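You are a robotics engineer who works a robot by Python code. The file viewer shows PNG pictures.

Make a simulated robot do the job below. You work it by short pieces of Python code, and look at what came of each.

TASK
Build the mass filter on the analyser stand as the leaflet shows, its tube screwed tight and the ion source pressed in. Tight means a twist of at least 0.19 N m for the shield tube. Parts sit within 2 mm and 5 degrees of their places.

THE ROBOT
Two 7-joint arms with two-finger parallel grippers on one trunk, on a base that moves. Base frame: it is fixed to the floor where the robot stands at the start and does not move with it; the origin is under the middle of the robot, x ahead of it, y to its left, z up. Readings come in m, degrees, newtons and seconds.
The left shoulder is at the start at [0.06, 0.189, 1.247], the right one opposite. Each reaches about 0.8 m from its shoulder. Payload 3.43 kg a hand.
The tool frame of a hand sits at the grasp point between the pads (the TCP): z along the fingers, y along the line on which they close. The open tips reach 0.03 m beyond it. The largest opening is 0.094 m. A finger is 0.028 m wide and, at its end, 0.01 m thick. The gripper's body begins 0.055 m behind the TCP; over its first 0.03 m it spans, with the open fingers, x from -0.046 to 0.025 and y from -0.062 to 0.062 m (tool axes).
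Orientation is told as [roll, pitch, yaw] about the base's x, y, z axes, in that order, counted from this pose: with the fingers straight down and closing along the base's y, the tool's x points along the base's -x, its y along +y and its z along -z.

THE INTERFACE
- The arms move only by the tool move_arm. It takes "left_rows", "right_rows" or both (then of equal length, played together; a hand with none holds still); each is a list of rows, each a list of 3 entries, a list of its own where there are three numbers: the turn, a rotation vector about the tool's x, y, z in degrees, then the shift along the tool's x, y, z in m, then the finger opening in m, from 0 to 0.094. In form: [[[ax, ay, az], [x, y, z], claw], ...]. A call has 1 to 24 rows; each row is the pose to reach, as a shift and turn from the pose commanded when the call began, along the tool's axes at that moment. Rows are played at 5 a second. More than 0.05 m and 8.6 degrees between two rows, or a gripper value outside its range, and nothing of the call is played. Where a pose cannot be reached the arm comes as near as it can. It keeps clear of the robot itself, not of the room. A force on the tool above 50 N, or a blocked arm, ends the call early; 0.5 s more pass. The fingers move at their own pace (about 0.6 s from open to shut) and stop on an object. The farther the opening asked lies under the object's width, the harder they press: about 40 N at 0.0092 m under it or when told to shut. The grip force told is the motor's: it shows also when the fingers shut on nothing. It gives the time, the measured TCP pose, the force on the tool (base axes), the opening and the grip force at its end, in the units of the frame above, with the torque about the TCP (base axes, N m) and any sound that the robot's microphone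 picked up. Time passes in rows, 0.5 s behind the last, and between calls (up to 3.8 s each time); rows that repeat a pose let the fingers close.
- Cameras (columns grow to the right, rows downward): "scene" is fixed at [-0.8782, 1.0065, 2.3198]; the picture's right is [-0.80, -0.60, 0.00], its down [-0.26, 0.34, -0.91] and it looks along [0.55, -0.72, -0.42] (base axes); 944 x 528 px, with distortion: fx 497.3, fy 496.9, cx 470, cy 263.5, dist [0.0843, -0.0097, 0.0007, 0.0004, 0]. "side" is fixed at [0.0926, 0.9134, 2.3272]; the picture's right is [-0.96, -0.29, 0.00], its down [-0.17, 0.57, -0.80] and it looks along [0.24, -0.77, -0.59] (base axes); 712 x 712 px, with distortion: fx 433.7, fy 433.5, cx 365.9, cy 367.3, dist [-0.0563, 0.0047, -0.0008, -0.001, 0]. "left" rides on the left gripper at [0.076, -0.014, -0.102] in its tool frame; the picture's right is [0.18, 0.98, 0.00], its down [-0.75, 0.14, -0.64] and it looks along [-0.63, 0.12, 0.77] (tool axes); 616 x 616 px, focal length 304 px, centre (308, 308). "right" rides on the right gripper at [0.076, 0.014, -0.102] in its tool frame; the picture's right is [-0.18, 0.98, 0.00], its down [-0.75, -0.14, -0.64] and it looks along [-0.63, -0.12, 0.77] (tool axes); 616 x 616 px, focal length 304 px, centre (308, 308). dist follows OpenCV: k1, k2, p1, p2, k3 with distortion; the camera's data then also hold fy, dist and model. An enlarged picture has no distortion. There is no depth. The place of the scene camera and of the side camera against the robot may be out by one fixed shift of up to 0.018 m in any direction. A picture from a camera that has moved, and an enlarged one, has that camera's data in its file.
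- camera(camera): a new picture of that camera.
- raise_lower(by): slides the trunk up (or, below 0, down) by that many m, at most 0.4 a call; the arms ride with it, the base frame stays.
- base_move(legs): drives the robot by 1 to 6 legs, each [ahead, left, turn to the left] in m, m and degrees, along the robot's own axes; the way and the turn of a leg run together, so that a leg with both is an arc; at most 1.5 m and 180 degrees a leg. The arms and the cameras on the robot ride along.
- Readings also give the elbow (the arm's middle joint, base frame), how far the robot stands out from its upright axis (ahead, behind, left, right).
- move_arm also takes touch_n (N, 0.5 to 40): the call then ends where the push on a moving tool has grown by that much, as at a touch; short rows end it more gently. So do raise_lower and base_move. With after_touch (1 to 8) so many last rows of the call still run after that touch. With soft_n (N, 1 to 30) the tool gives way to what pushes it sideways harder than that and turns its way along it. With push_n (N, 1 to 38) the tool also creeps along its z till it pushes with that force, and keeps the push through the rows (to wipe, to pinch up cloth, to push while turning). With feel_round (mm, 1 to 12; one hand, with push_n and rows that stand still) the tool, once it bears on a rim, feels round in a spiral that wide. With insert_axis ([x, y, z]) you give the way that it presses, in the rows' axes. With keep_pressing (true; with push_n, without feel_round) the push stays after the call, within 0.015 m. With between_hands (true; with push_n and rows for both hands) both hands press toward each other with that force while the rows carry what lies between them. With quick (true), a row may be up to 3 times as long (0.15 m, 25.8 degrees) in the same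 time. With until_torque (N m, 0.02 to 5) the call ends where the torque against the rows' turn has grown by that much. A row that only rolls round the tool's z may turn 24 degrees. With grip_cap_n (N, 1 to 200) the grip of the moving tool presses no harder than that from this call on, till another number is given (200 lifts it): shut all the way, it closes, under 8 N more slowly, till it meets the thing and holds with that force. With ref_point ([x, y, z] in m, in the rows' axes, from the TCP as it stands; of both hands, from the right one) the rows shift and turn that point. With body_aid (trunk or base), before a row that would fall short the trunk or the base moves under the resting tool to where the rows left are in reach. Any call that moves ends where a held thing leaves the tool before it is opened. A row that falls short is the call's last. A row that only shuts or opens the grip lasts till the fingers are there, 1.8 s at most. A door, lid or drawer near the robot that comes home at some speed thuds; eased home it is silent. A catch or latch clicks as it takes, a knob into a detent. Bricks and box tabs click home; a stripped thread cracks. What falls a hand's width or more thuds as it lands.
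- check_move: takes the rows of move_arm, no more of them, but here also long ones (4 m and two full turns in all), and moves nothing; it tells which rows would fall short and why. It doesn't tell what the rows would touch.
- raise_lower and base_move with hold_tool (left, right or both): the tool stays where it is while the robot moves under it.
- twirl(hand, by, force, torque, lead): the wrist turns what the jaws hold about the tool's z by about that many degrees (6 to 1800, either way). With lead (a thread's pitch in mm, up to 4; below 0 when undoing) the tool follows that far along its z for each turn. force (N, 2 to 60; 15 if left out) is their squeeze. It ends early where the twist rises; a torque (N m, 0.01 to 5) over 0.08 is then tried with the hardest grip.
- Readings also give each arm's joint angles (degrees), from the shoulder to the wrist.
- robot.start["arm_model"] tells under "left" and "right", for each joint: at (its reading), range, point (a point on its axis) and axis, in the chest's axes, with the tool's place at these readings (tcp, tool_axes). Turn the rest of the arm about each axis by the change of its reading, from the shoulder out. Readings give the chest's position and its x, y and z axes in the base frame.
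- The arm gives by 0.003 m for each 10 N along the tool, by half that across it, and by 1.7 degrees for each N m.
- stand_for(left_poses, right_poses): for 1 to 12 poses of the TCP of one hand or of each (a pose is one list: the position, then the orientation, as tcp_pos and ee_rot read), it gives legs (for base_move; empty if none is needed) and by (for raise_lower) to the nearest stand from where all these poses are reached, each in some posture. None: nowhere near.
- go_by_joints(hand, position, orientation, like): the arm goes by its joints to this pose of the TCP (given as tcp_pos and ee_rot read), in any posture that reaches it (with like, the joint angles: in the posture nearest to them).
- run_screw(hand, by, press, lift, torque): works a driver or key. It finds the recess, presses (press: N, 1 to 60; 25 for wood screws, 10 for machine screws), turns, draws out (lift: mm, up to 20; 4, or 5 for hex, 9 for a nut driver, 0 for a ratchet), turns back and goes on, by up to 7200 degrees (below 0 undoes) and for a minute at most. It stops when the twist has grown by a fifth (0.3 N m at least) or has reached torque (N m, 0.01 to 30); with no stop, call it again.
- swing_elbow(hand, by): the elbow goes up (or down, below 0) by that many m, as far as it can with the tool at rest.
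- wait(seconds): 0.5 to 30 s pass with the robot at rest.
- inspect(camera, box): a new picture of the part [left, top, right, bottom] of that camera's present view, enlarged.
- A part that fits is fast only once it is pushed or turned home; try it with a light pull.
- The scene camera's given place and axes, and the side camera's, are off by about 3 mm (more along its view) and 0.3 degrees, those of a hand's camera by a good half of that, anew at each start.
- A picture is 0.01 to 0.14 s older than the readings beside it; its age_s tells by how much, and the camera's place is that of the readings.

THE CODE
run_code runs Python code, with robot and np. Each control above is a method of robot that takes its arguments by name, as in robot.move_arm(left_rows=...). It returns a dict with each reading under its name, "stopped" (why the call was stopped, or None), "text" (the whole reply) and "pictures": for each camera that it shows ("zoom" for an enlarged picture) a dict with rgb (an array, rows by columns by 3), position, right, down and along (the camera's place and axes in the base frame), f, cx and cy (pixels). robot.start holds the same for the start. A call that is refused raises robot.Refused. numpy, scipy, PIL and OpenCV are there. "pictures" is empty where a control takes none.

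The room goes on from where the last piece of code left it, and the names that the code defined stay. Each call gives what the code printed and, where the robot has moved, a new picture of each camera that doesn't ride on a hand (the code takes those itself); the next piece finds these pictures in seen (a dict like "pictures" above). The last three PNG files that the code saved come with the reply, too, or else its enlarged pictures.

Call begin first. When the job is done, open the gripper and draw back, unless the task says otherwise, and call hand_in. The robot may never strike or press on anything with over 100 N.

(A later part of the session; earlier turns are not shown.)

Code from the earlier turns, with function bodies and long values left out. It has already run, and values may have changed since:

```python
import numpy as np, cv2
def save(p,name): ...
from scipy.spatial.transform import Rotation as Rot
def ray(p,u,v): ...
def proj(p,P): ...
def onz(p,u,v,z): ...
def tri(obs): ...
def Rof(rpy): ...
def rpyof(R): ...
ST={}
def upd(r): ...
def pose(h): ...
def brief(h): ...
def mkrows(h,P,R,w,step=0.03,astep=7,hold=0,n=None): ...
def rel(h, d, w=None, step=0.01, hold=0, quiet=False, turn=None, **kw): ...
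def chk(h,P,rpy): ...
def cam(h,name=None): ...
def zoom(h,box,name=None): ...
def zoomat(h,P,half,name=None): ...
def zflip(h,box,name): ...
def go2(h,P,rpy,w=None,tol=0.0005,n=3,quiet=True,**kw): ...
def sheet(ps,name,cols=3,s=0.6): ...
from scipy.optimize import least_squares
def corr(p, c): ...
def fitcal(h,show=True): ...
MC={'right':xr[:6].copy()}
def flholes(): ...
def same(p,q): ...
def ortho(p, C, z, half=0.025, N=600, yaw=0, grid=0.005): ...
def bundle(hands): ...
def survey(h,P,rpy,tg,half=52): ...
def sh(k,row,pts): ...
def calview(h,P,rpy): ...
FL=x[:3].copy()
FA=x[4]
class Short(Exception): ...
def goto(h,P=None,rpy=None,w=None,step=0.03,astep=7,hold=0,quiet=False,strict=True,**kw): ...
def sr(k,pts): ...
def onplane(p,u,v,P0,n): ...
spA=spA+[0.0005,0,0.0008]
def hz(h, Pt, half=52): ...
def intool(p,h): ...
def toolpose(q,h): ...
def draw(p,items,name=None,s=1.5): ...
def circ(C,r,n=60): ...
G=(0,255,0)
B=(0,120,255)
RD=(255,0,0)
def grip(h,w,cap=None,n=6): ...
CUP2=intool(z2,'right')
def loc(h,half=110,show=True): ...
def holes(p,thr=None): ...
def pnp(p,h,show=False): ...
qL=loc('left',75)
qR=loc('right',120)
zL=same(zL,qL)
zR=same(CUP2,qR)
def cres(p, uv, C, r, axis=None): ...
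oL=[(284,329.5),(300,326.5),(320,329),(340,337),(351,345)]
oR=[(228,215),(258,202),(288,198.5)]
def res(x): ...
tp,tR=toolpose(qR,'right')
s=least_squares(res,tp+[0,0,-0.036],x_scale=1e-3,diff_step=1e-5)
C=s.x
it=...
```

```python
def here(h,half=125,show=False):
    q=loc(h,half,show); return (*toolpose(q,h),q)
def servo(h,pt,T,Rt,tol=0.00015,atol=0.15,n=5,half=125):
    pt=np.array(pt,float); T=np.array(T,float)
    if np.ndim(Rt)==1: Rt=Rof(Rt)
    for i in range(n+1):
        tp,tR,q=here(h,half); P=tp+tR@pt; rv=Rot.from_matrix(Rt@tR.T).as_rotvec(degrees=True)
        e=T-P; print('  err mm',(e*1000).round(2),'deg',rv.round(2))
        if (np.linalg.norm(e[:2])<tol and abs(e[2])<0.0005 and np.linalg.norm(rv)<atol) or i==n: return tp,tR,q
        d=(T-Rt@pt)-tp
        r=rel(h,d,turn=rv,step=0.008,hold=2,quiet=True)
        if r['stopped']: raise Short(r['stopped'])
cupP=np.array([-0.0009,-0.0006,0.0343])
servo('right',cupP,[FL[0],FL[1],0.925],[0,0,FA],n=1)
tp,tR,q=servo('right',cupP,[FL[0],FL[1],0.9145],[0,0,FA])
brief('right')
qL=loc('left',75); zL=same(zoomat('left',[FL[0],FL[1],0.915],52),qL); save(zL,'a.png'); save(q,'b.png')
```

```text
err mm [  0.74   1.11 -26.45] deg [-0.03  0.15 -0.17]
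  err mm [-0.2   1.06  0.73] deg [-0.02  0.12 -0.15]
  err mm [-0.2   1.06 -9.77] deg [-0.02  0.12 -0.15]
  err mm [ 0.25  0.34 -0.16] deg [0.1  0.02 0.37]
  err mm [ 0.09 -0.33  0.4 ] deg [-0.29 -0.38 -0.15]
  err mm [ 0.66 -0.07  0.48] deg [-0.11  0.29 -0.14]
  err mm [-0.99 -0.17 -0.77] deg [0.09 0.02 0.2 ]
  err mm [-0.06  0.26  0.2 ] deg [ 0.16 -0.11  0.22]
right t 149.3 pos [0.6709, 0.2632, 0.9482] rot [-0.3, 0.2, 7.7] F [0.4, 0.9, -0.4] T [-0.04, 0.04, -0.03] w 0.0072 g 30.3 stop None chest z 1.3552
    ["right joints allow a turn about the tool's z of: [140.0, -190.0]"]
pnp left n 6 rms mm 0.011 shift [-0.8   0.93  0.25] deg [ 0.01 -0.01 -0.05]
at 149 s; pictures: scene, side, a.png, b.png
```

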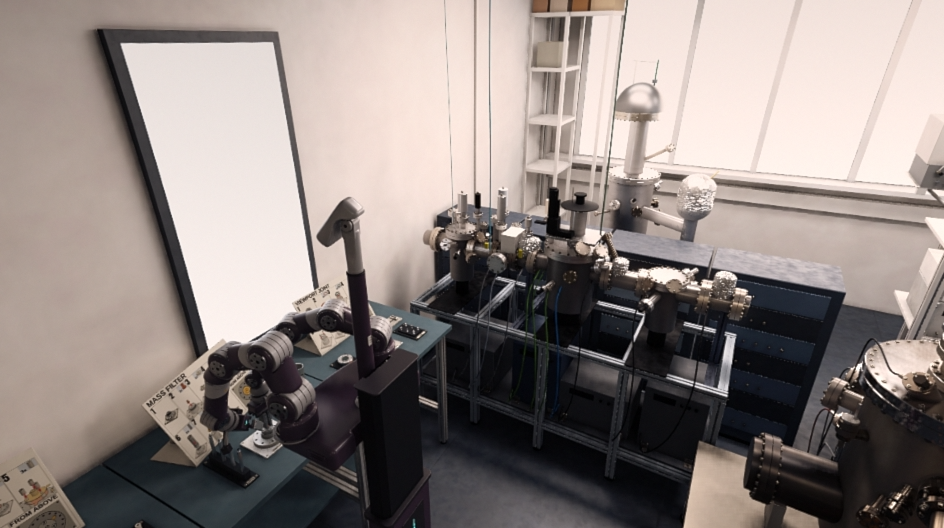

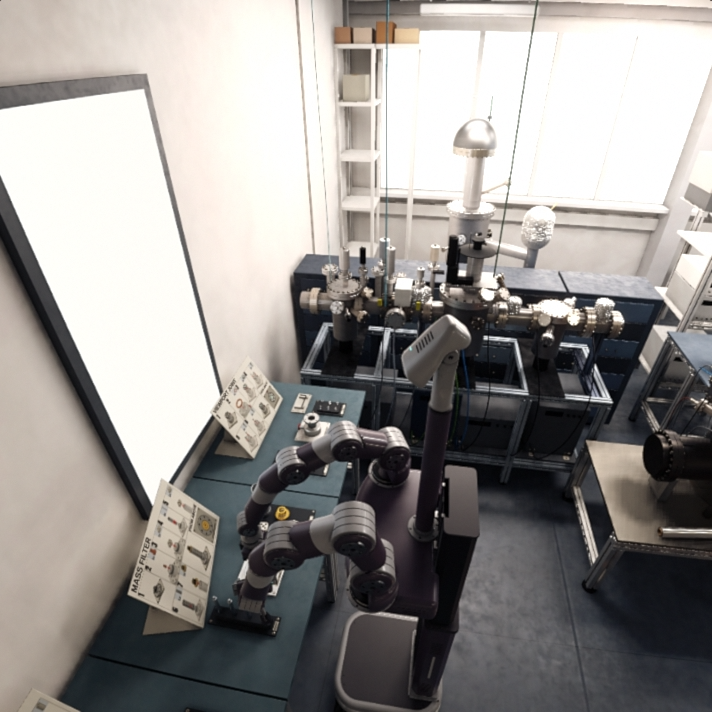

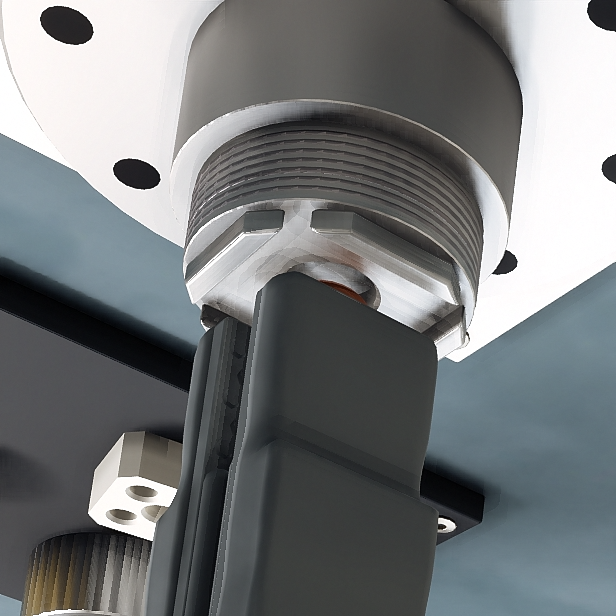

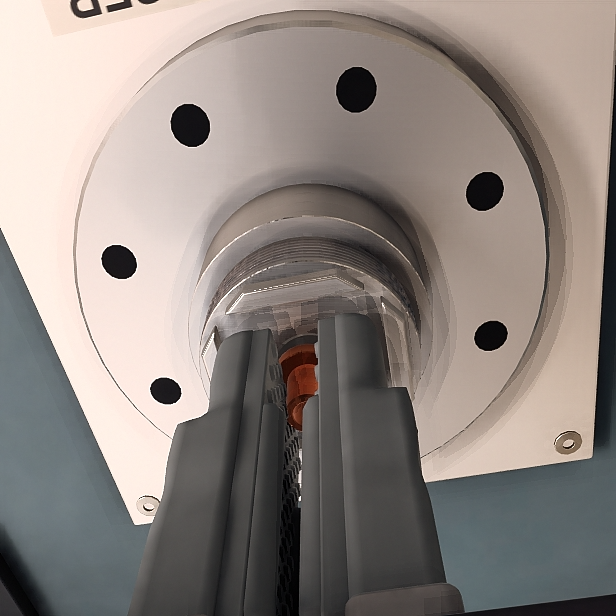

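```python
def where(h,pt,T=None,half=125):
    tp,tR,q=here(h,half); P=tp+tR@np.array(pt); print('  point',P.round(4),'off axis mm',((P-(FL if T is None else T))[:2]*1000).round(2),'rpy',rpyof(tR).round(2)); return P,tp,tR,q
rel('right',[0,0,-0.008],step=0.001,touch_n=3)
P,tp,tR,q=where('right',cupP)
upd(robot.wait(seconds=0.6)); print(ST['right_mean force'])
zoomat('right',P,52,'a.png'); zoomat('left',P,52,'b.png')
```

```text
right t 151.3 pos [0.6718, 0.2629, 0.9433] rot [-0.3, 0.2, 7.7] F [-0.1, -0.2, 0.4] T [-0.02, 0.01, -0.02] w 0.0072 g 30.3 stop stopped in row 7 (right hand): the force on the tool changed by as much as was asked; the commanded pose now lies on the row's line, as far along as the tool got chest z 1.3552
    ["right joints allow a turn about the tool's z of: [140.0, -190.0]", "stopped in row 7 (right hand): the force on the tool changed by as much as was asked; the commanded pose now lies on the row's line, as far along as the tool got"]
  point [0.6717 0.2631 0.9088] off axis mm [0.24 0.45] rpy [-0.24  0.05  7.75]
[0.23, -0.9, -0.08]
at 152 s; pictures: scene, side, a.png, b.png
```

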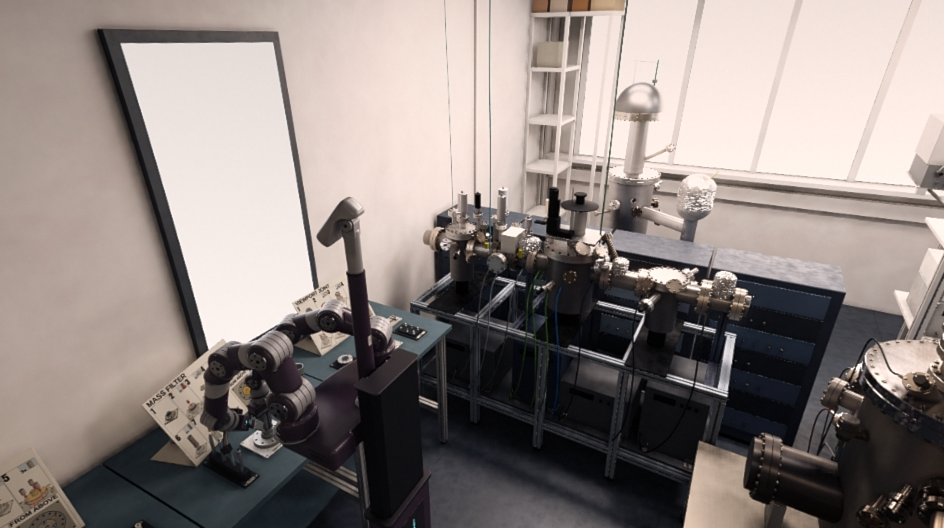

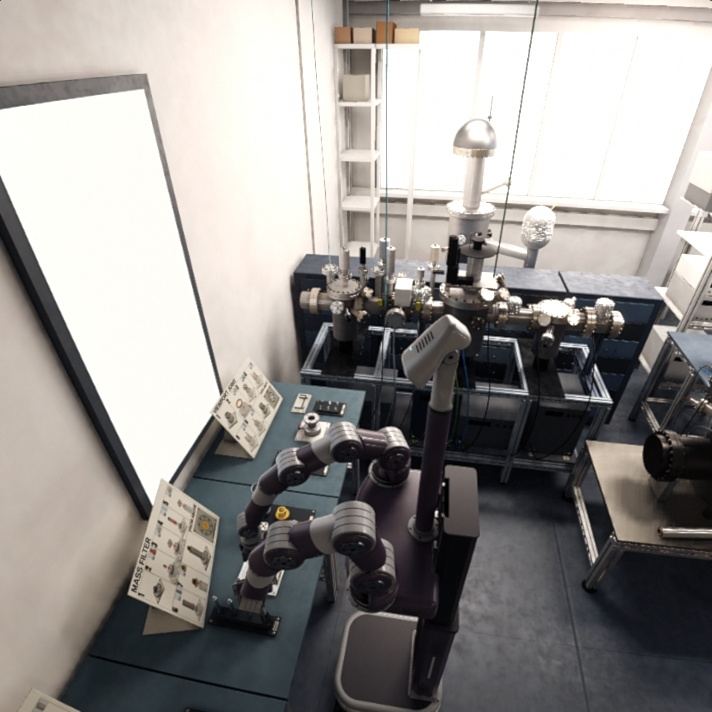

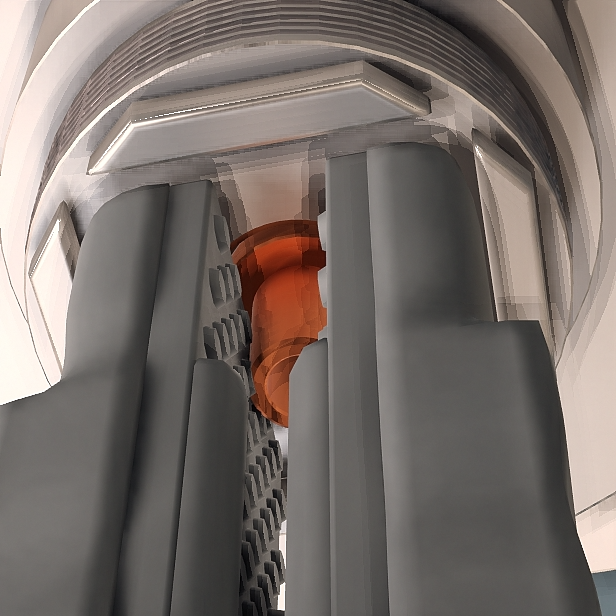

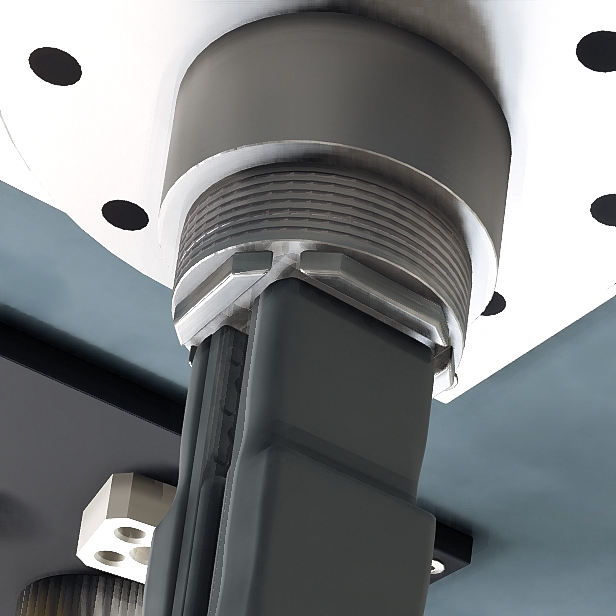

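```python
grip('right',0.0115,n=4)
rel('right',[0,0,0.004],step=0.002,quiet=True)
grip('right',0.02,n=2)
rel('right',[0,0,0.05],step=0.01)
grip('right',0.05,n=2)
qL=loc('left',75); zL=same(zoomat('left',[FL[0],FL[1],0.915],52),qL)
qR=loc('right',120); zR=same(zoomat('right',[FL[0],FL[1],0.915],52),qR)
it=[(circ([FL[0],FL[1],0.923],0.004),G),(circ([FL[0],FL[1],0.912],0.008),B)]
sheet([draw(zL,it),draw(zR,it)],'a.png',2,1)
```

```text
right t 153.2 pos [0.6717, 0.2629, 0.9433] rot [-0.4, 0.1, 7.8] F [1.8, -3.0, -0.5] T [-0.09, -0.04, 0.0] w 0.0109 g 0.1 stop None chest z 1.3542
    ["right joints allow a turn about the tool's z of: [140.0, -190.0]"]
right t 154.8 pos [0.6728, 0.2653, 0.9465] rot [-0.3, 0.2, 7.7] F [0.5, 0.0, -0.5] T [0.0, 0.03, -0.01] w 0.0202 g 0.1 stop None chest z 1.3546
    ["right joints allow a turn about the tool's z of: [140.0, -190.0]"]
right t 156.5 pos [0.6706, 0.2639, 0.9973] rot [-0.3, 0.1, 7.7] F [-0.5, -0.4, 0.0] T [-0.03, 0.05, 0.01] w 0.0202 g 0.1 stop None chest z 1.3546
    ["right joints allow a turn about the tool's z of: [140.0, -190.0]"]
right t 157.2 pos [0.6706, 0.264, 0.9974] rot [-0.1, -0.2, 7.7] F [-0.4, 0.1, 0.2] T [0.0, -0.02, -0.02] w 0.0502 g 0.0 stop None chest z 1.3546
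    ["right joints allow a turn about the tool's z of: [140.0, -190.0]"]
pnp left n 6 rms mm 0.010 shift [-0.87  0.96  0.15] deg [ 0.01 -0.01 -0.05]
pnp right n 8 rms mm 0.015 shift [-0.95  0.34  0.13] deg [ 0.04 -0.04 -0.06]
at 157 s; pictures: scene, side, a.png
```

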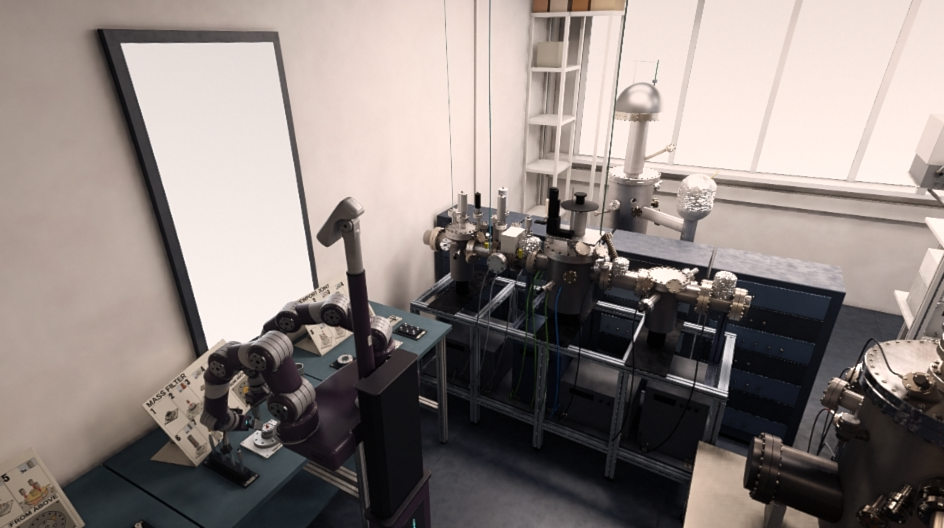

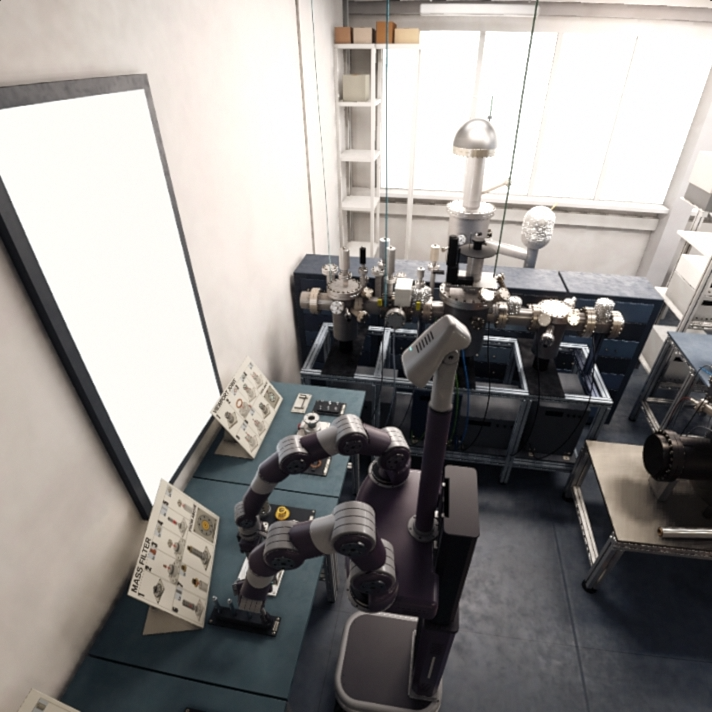

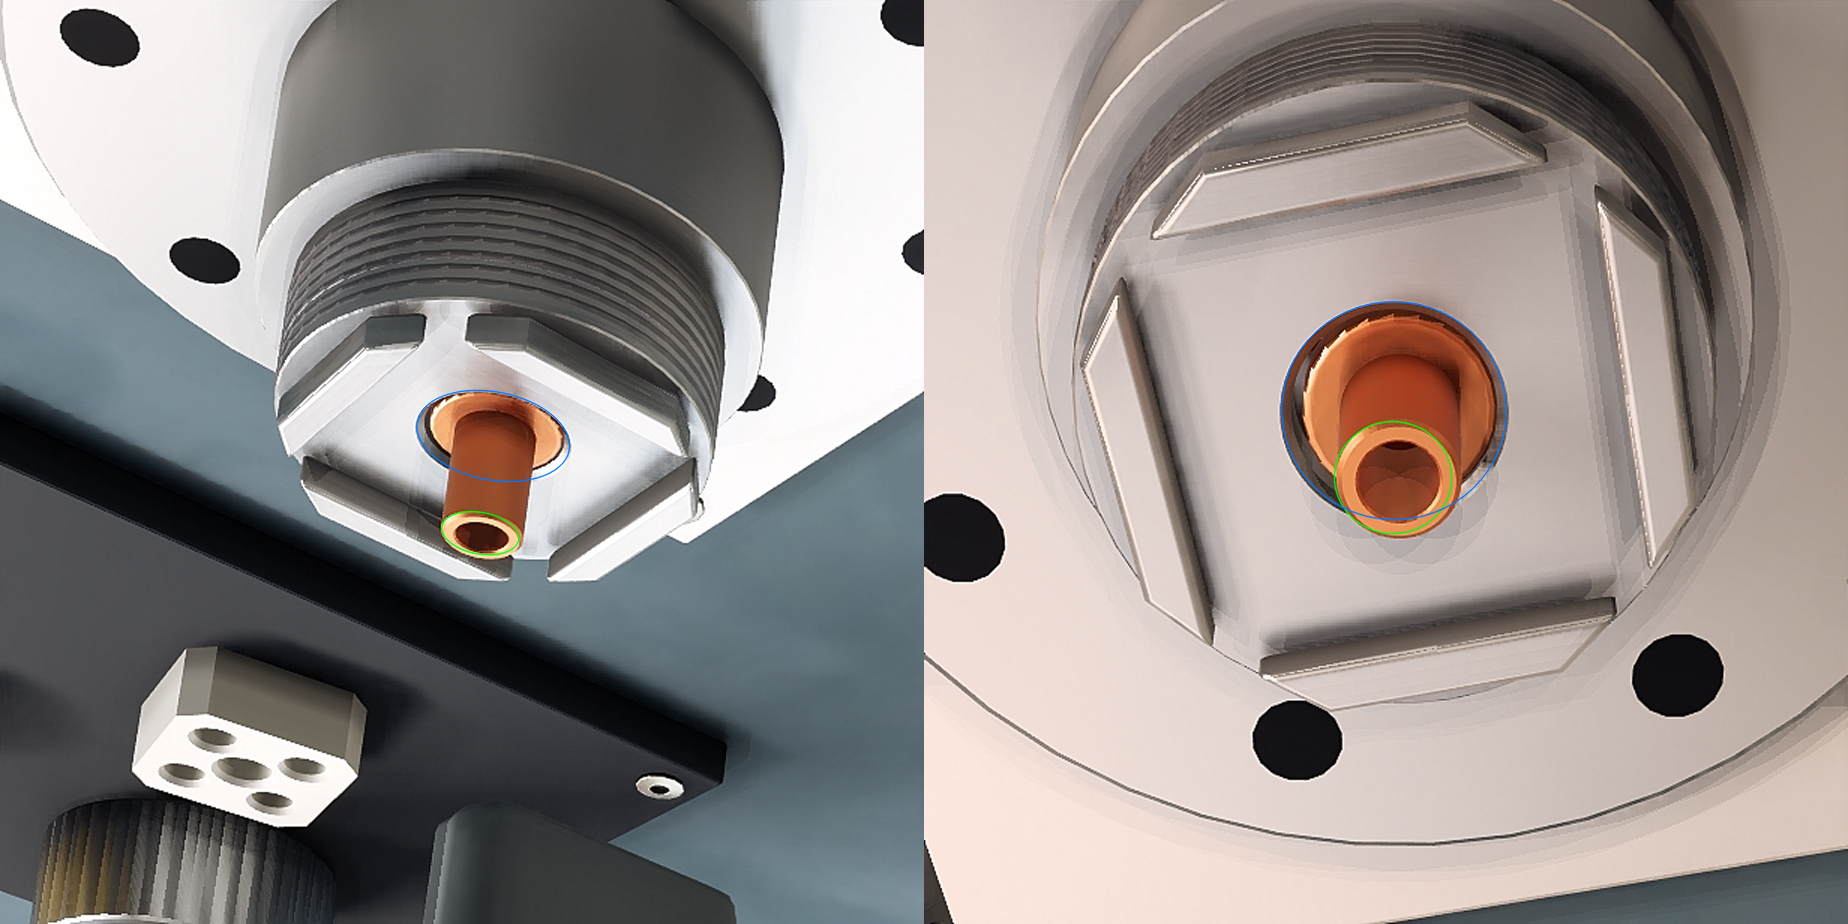

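```python
goto('right',[spA[0],spA[1]+0.03,1.0],[0,0,-3.6],w=0.046,quiet=True)
goto('right',[spA[0],spA[1],0.94],[0,0,-3.6],quiet=True)
goto('right',[spA[0],spA[1],0.908],[0,0,-3.6],step=0.01,hold=2)
z=hz('right',[0,0,0.037],60); zt=intool(z,'right'); zz=toolpose(z,'right')[0][2]-spA[2]; print(zz)
def octa(z,c=(0,0),a=0,s=0.016,k=0.012):
    P=np.array([[s,k],[k,s],[-k,s],[-s,k],[-s,-k],[-k,-s],[k,-s],[s,-k],[s,k]]); ca,sa=np.cos(np.radians(a)),np.sin(np.radians(a))
    P=P@np.array([[ca,sa],[-sa,ca]])+c
    return np.c_[P,np.full(9,z)]
draw(zt,[(octa(zz),G),(octa(zz+0.012),B)],'a.png')
```

```text
right t 162.1 pos [0.6321, 0.0587, 0.9092] rot [0.0, 0.2, -3.6] F [0.4, 0.4, 0.4] T [0.02, 0.02, -0.02] w 0.0463 g 0.2 stop None chest z 1.3545
    ["right joints allow a turn about the tool's z of: [160.0, -180.0]"]
0.04027537501261158
at 162 s; pictures: scene, side, a.png
```

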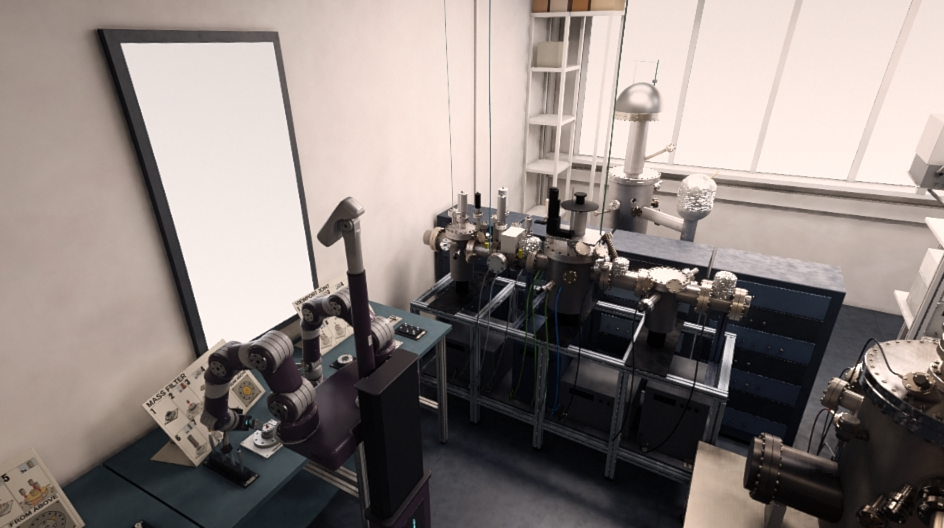

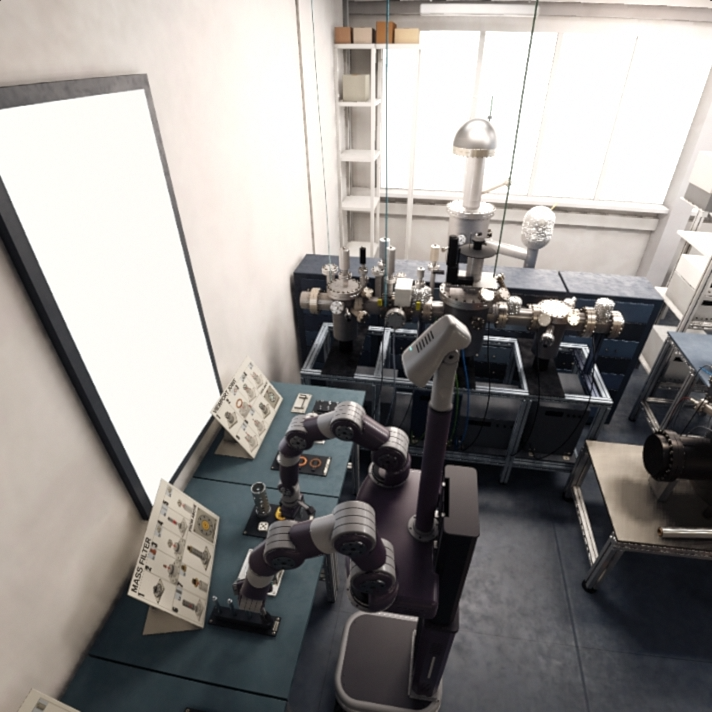

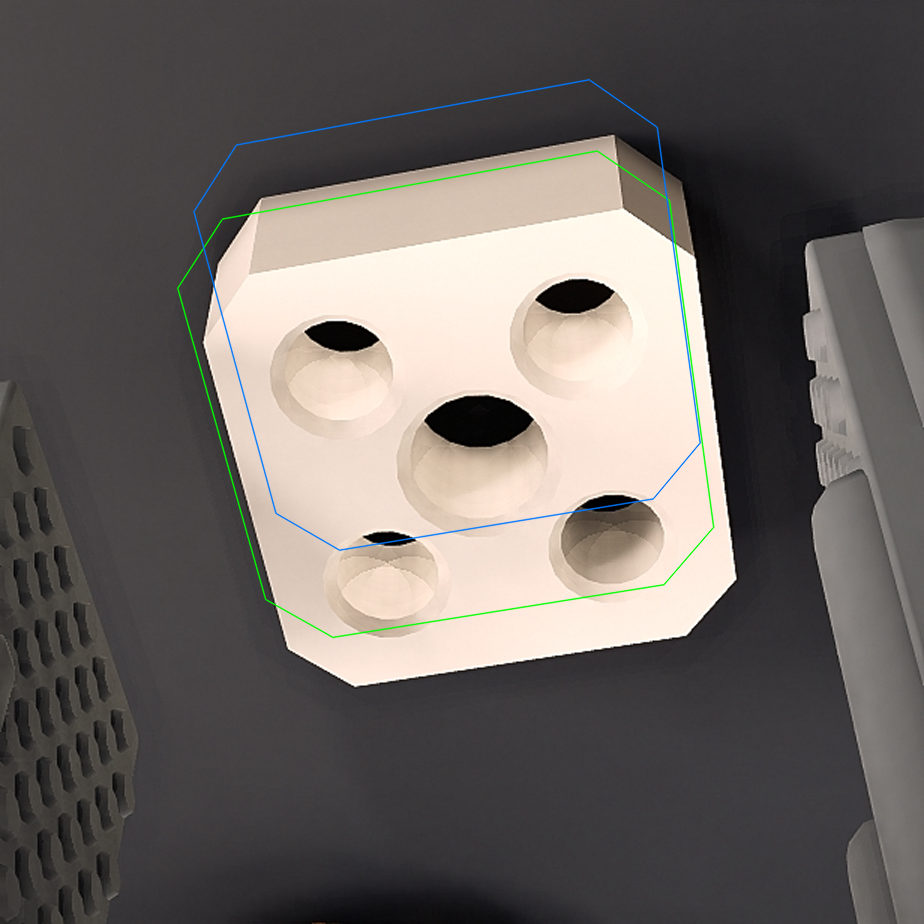

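```python
def us(u,v,s=1.5): return ((u+0.5)/s-0.5,(v+0.5)/s-0.5)
def fitoct(p,top,bot=(),z0=0.04,s=0.016,tilt=False,c0=(0,0),a0=0,sg=1):
    top=np.array(top,float); bot=np.array(bot,float).reshape(-1,2)
    def model(x):
        T=octa(0,(0,0),0,s,x[4])[:8]; Bm=T+[0,0,sg*x[5]]
        R=Rot.from_euler('xyz',[x[6],x[7],x[3]],degrees=True).as_matrix()
        return T@R.T+x[:3],Bm@R.T+x[:3]
    def res(x):
        T,Bm=model(x); o=[]
        for pts,M in ((top,T),(bot,Bm)):
            P=proj(p,M)
            for uv in pts: o+=list(P[np.linalg.norm(P-uv,axis=1).argmin()]-uv)
        w=0.2 if tilt else 100
        return np.r_[o,x[6]*w,x[7]*w,(x[5]-0.012)*100]
    x0=np.array([c0[0],c0[1],z0,a0,0.012,0.012,0,0]); 
    x0[:2]=onz(p,*top.mean(0),z0)[:2] if len(top)==8 else x0[:2]
    sol=least_squares(res,x0,x_scale=[1e-3,1e-3,1e-3,1,1e-3,1e-3,1,1])
    print('fit xyz',(sol.x[:3]*1000).round(2),'yaw %.2f k %.2f t %.2f tilt %.2f %.2f'%(sol.x[3],sol.x[4]*1000,sol.x[5]*1000,sol.x[6],sol.x[7]),'rms px %.2f'%sol.fun.std())
    return sol.x
f=fitoct(zt,[us(*a) for a in [(249,274),(623,209),(694,255),(736,579),(686,636),(355,686),(289,650),(204,343)]],[us(*a) for a in [(261,198),(615,135),(682,182)]])
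p,Rc=pose('right')
d=Rc@np.array([f[0],f[1],0]); print(d)
rel('right',d+[0,0,-0.006],step=0.004)
rel('right',[0,0,-(f[2]-0.0203)+0.006],step=0.003,touch_n=4)
z=hz('right',[0,0,0.025],60); zt=intool(z,'right')
draw(zt,[(octa(0.0203),G),(octa(0.0323),B)],'a.png')
```

```text
fit xyz [-3.12  1.1  38.2 ] yaw 0.10 k 12.02 t 11.86 tilt -0.00 -0.00 rms px 0.49
[ 0.0032  0.0009 -0.    ]
right t 162.8 pos [0.6375, 0.061, 0.9037] rot [0.0, 0.3, -3.6] F [0.2, 0.7, -0.4] T [0.01, 0.01, 0.01] w 0.0463 g 0.0 stop None chest z 1.3545
    ["right joints allow a turn about the tool's z of: [160.0, -180.0]"]
right t 164.1 pos [0.6378, 0.0612, 0.8914] rot [0.0, 0.2, -3.6] F [0.8, -0.1, 0.1] T [0.03, -0.02, 0.01] w 0.0463 g 0.0 stop None chest z 1.3545
    ["right joints allow a turn about the tool's z of: [160.0, -180.0]"]
at 164 s; pictures: scene, side, a.png
```

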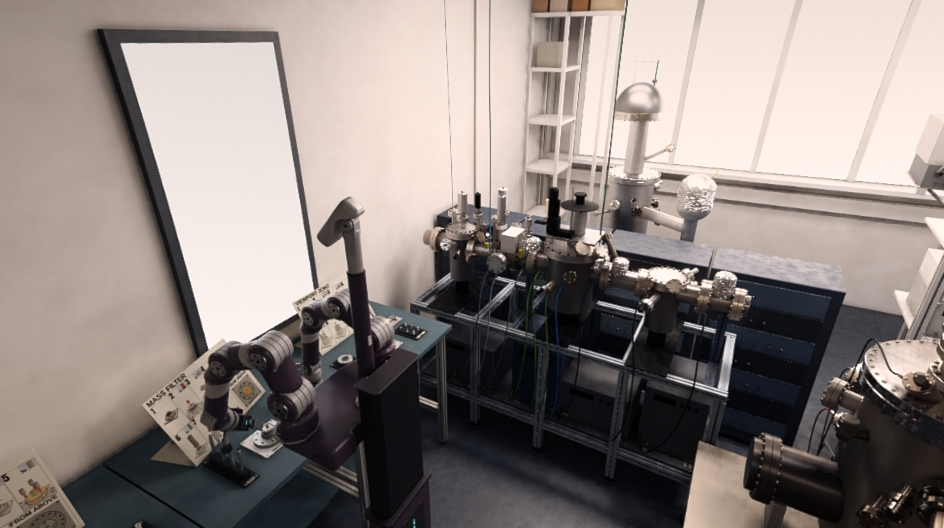

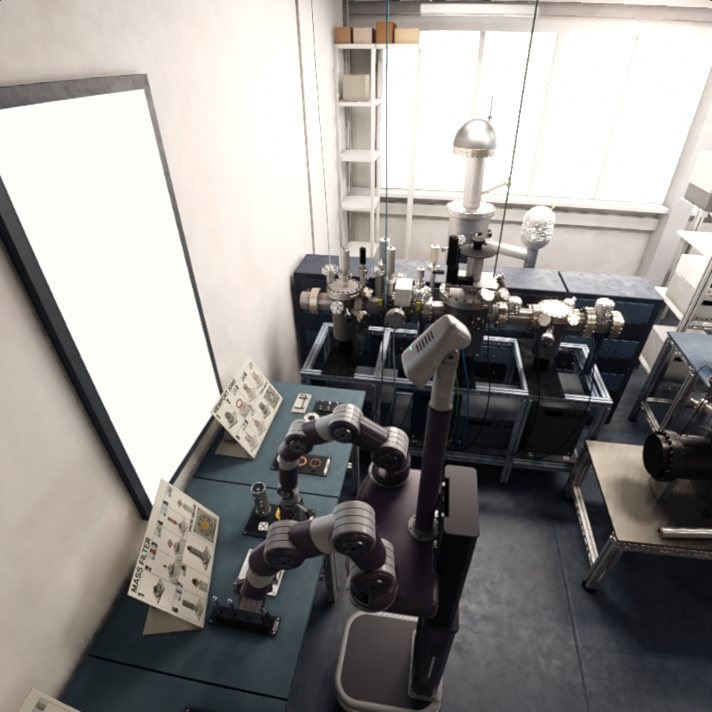

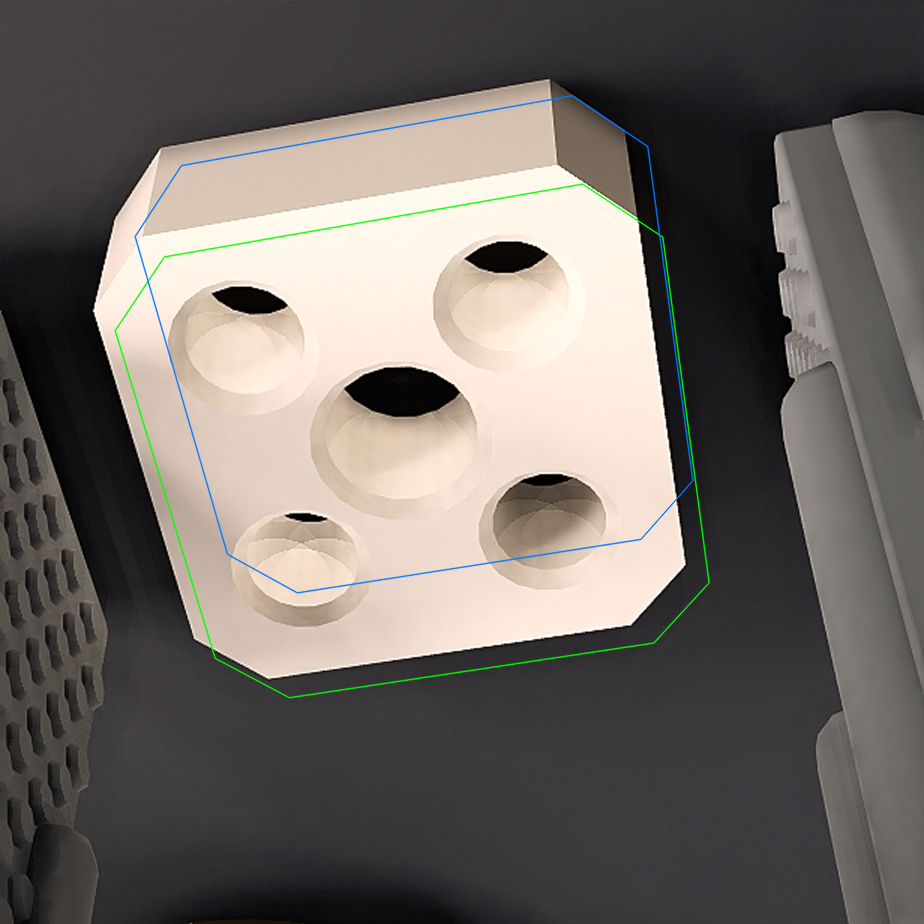

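```python
grip('right',0.0,22)
rel('right',[0,0,0.04],step=0.008)
goto('right',[0.65,0.12,0.99],[0,0,0],quiet=True)
goto('right',[FL[0],FL[1],0.985],[0,0,FA],hold=2)
upd(robot.wait(seconds=0.5))
qL=loc('left',75); qR=loc('right',125)
zL=same(zoomat('left',[FL[0],FL[1],0.945],52),qL)
zR=same(hz('right',[0,0,0.025],60),qR); zt=intool(zR,'right')
draw(zt,[],'a.png'); draw(zL,[],'b.png')
```

```text
right t 166.1 pos [0.6373, 0.0609, 0.891] rot [0.2, 0.1, -3.7] F [0.4, 0.2, 0.3] T [-0.01, 0.01, 0.0] w 0.0315 g 19.6 stop None chest z 1.3545
    ["right joints allow a turn about the tool's z of: [160.0, -180.0]"]
right t 168.1 pos [0.6367, 0.0623, 0.9328] rot [0.2, 0.1, -3.7] F [-1.3, -0.7, -0.3] T [0.01, 0.01, 0.02] w 0.0 g 1.2 stop stopped in row 6 (right hand): the held thing left the tool; the commanded pose is now the measured one chest z 1.3545
    ["right joints allow a turn about the tool's z of: [160.0, -180.0]", 'stopped in row 6 (right hand): the held thing left the tool; the commanded pose is now the measured one']
right t 171.0 pos [0.6731, 0.2623, 0.9841] rot [0.0, 0.0, 8.0] F [0.2, -0.3, 0.2] T [-0.02, 0.03, 0.03] w 0.0 g 1.3 stop None chest z 1.3545
    ["right joints allow a turn about the tool's z of: [140.0, -190.0]"]
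pnp left n 6 rms mm 0.007 shift [-0.89  0.82  0.2 ] deg [ 0.   -0.01 -0.04]
pnp right n 7 rms mm 0.008 shift [-0.13  0.98  0.83] deg [-0.05  0.04 -0.07]
at 172 s; pictures: scene, side, a.png, b.png
```

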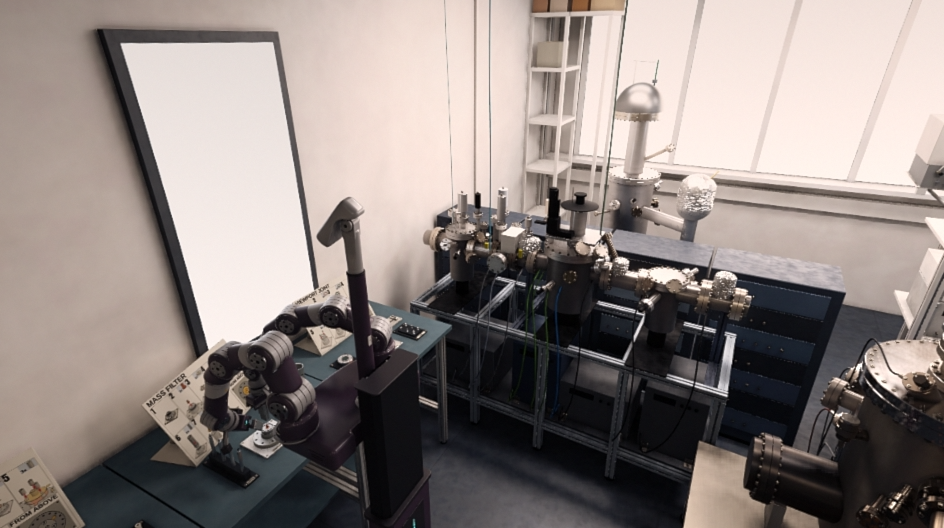

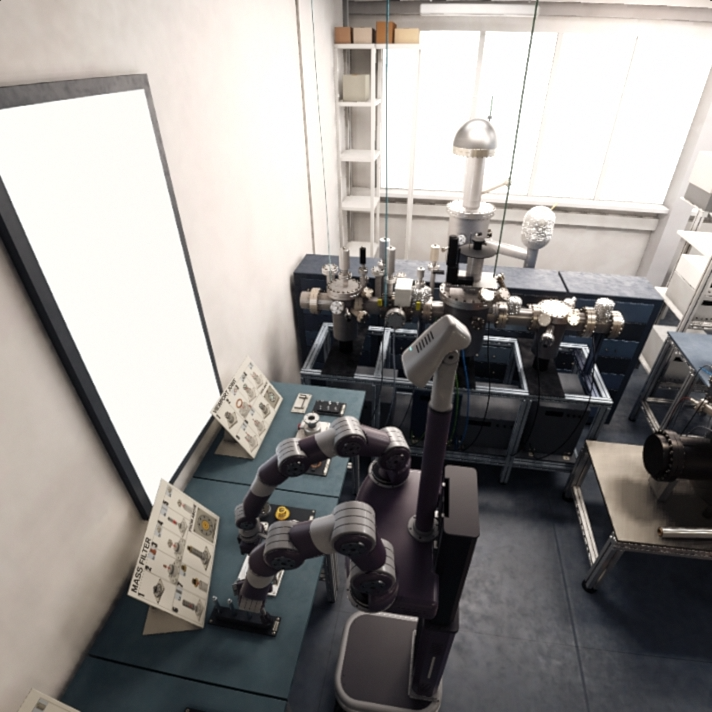

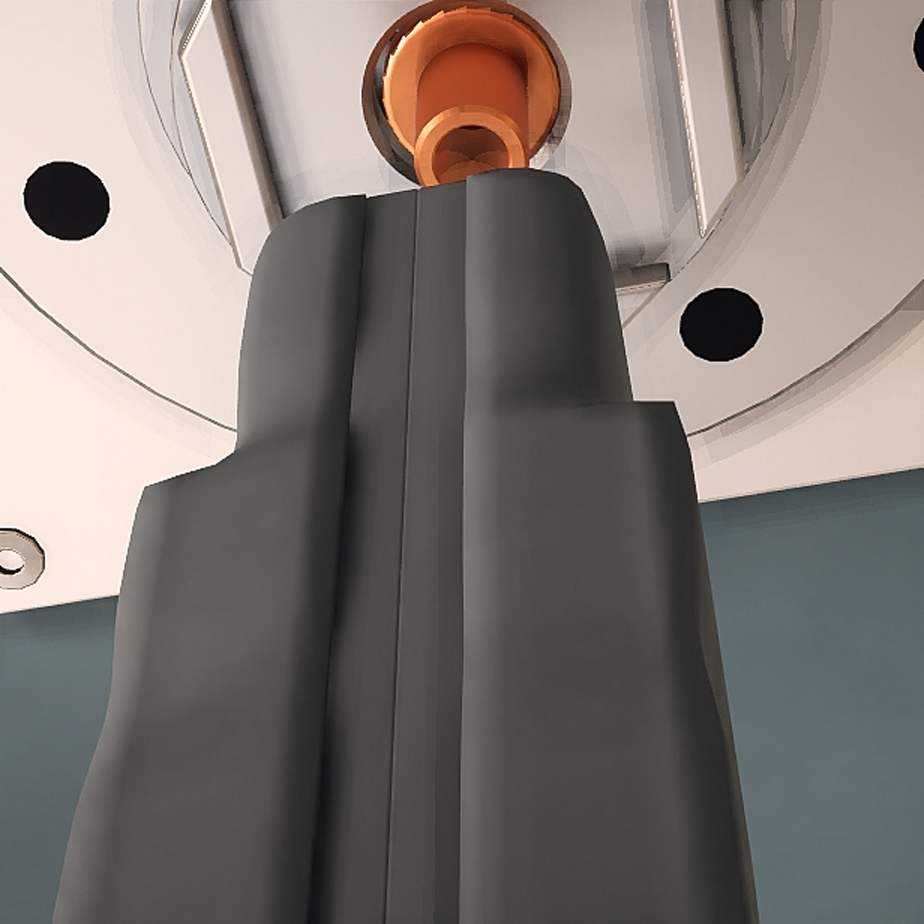

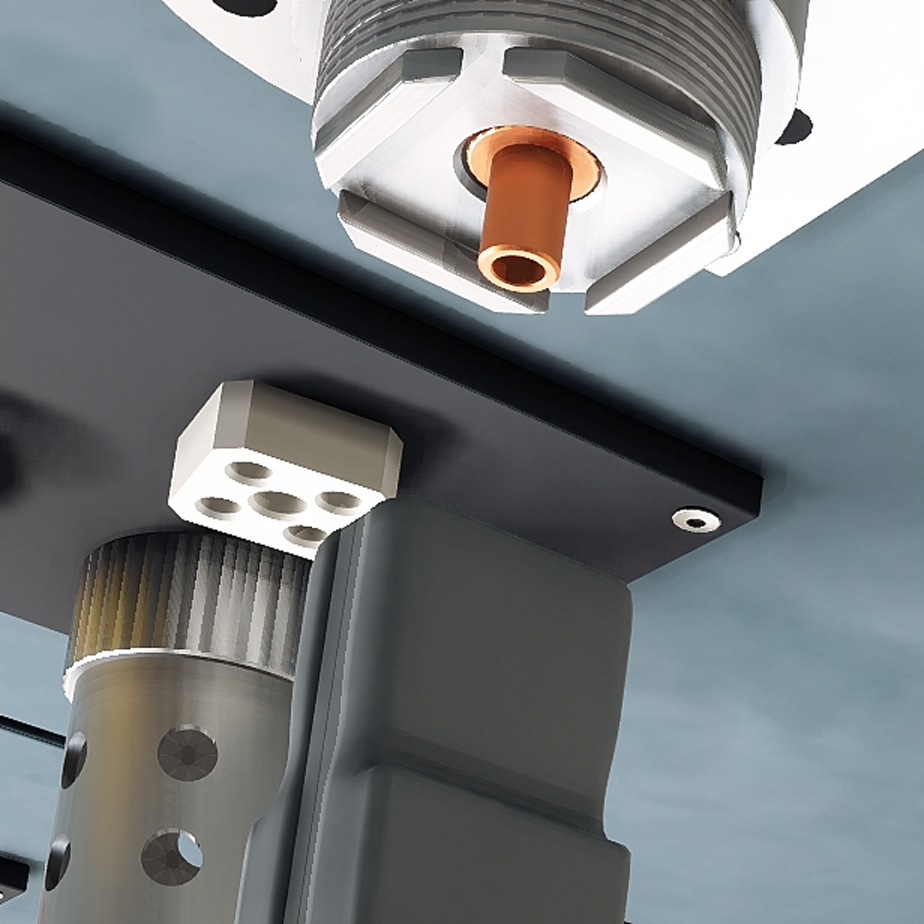

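```python
zoomat('left',spA,40,'a.png')
goto('right',[0.65,0.10,0.99],[0,0,0],w=0.046,quiet=True)
goto('right',[spA[0],spA[1],0.94],[0,0,-3.6],hold=2)
cam('right','b.png')
z=hz('right',[0,0,0.068],60); zt=intool(z,'right'); draw(zt,[(octa(0.069),G)],'c.png')
```

```text
right t 174.3 pos [0.6331, 0.059, 0.9397] rot [-0.2, 0.2, -3.8] F [0.8, -0.3, 0.3] T [-0.01, 0.02, 0.02] w 0.0464 g 0.0 stop None chest z 1.3539
    ["right joints allow a turn about the tool's z of: [160.0, -180.0]"]
at 174 s; pictures: scene, side, a.png, b.png, c.png
```

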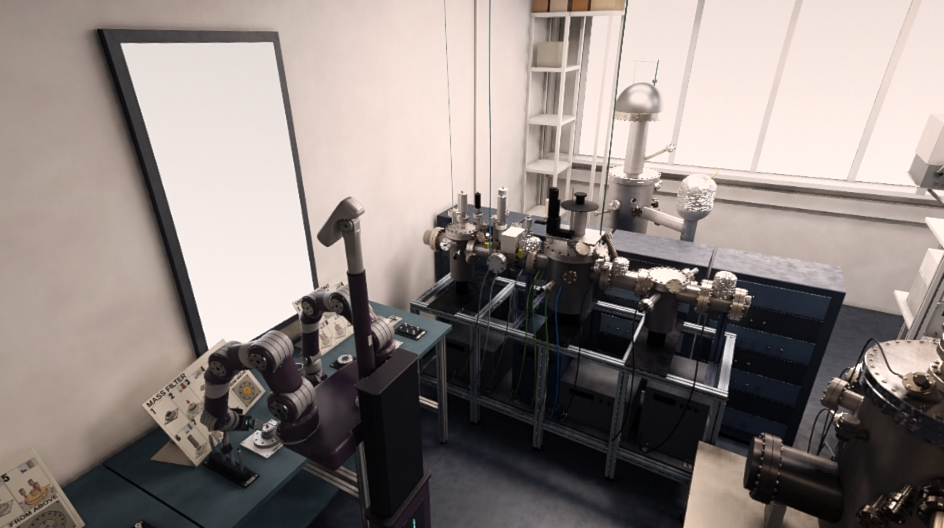

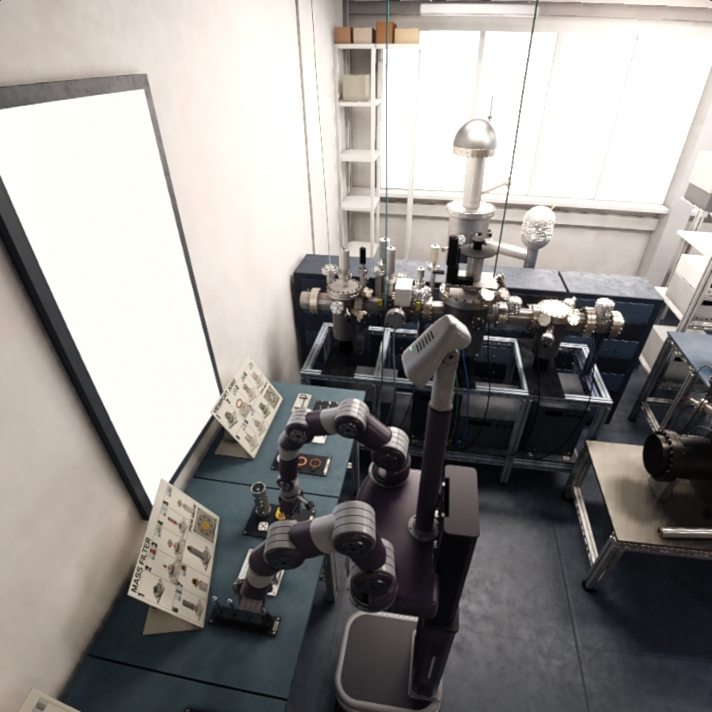

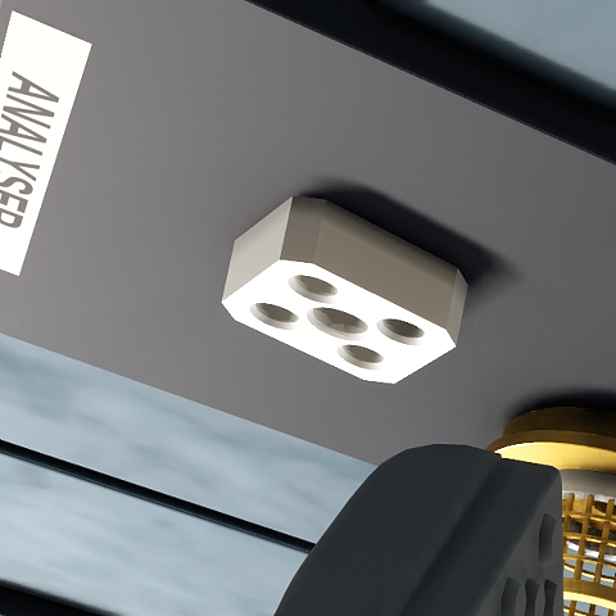

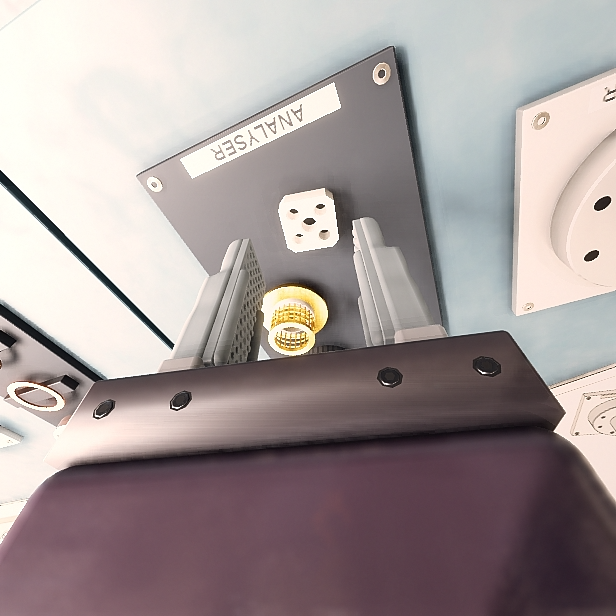

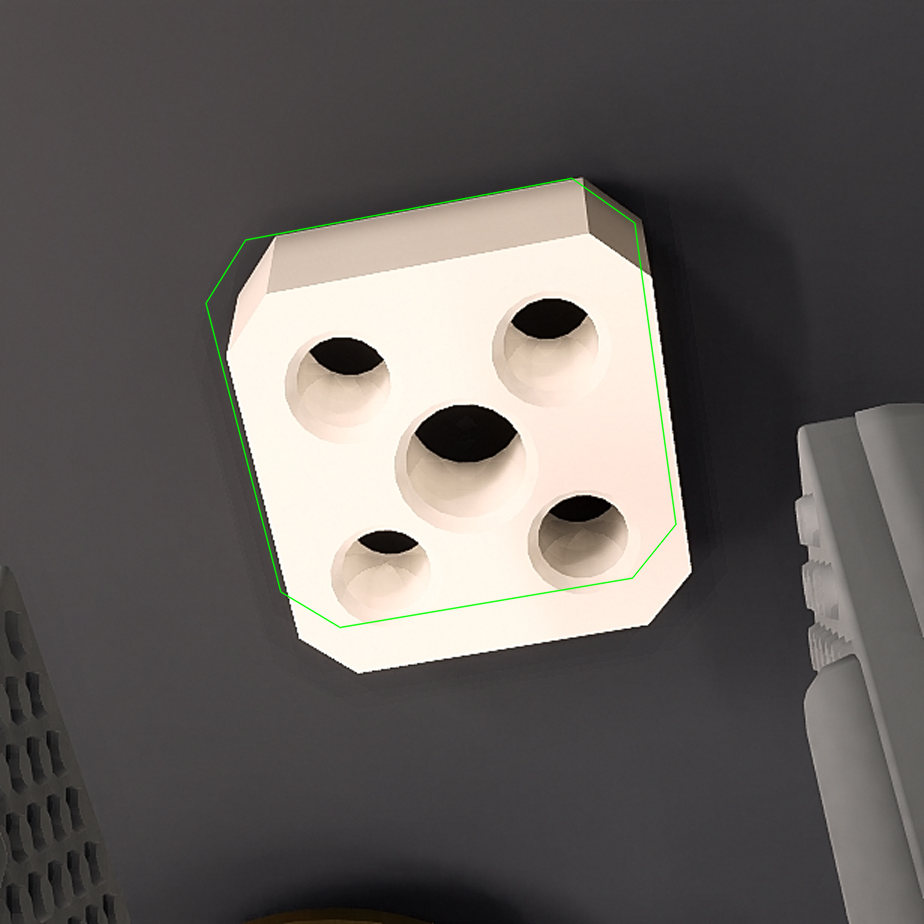

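```python
_rel=rel
def rel(h,d,*a,**kw):
    r=_rel(h,d,*a,**kw)
    if r['stopped'] and ('left the tool' in r['stopped'] or not (kw.get('touch_n') or kw.get('feel_round') or kw.get('until_torque'))): raise Short(r['stopped'])
    if 'out of reach' in r['text']: print(r['text'][-400:]); raise Short('reach')
    return r
f=fitoct(zt,[us(*a) for a in [(266,293),(589,233),(652,276),(691,571),(647,625),(359,673),(299,637),(227,356)]],[us(*a) for a in [(275,237),(583,178),(642,220)]],z0=0.068)
p,Rc=pose('right'); print('spacer at',p+Rc@f[:3])
d=Rc@np.array([f[0],f[1],0])
rel('right',d*0.7+[0,0,-0.035],step=0.008)
rel('right',[0,0,-(f[2]-0.018)+0.035],step=0.003,touch_n=4)
z=hz('right',[0,0,0.025],60); zt=intool(z,'right')
draw(zt,[(octa(0.018),G),(octa(0.030),B)],'a.png')
zoomat('left',spA,30,'b.png')
```

```text
fit xyz [-3.71  0.74 67.82] yaw -0.06 k 11.97 t 11.60 tilt 0.00 -0.00 rms px 0.36
spacer at [0.6366 0.0593 0.8719]
right t 175.7 pos [0.6378, 0.0616, 0.9055] rot [-0.2, 0.2, -3.8] F [-0.4, 0.1, 0.5] T [0.02, 0.0, 0.02] w 0.0464 g 0.0 stop None chest z 1.3539
    ["right joints allow a turn about the tool's z of: [160.0, -180.0]"]
right t 177.2 pos [0.6364, 0.0606, 0.891] rot [-0.2, 0.1, -3.8] F [0.1, 0.7, 0.3] T [-0.02, 0.02, -0.01] w 0.0464 g 0.1 stop None chest z 1.3539
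    ["right joints allow a turn about the tool's z of: [160.0, -180.0]"]
at 177 s; pictures: scene, side, a.png, b.png
```

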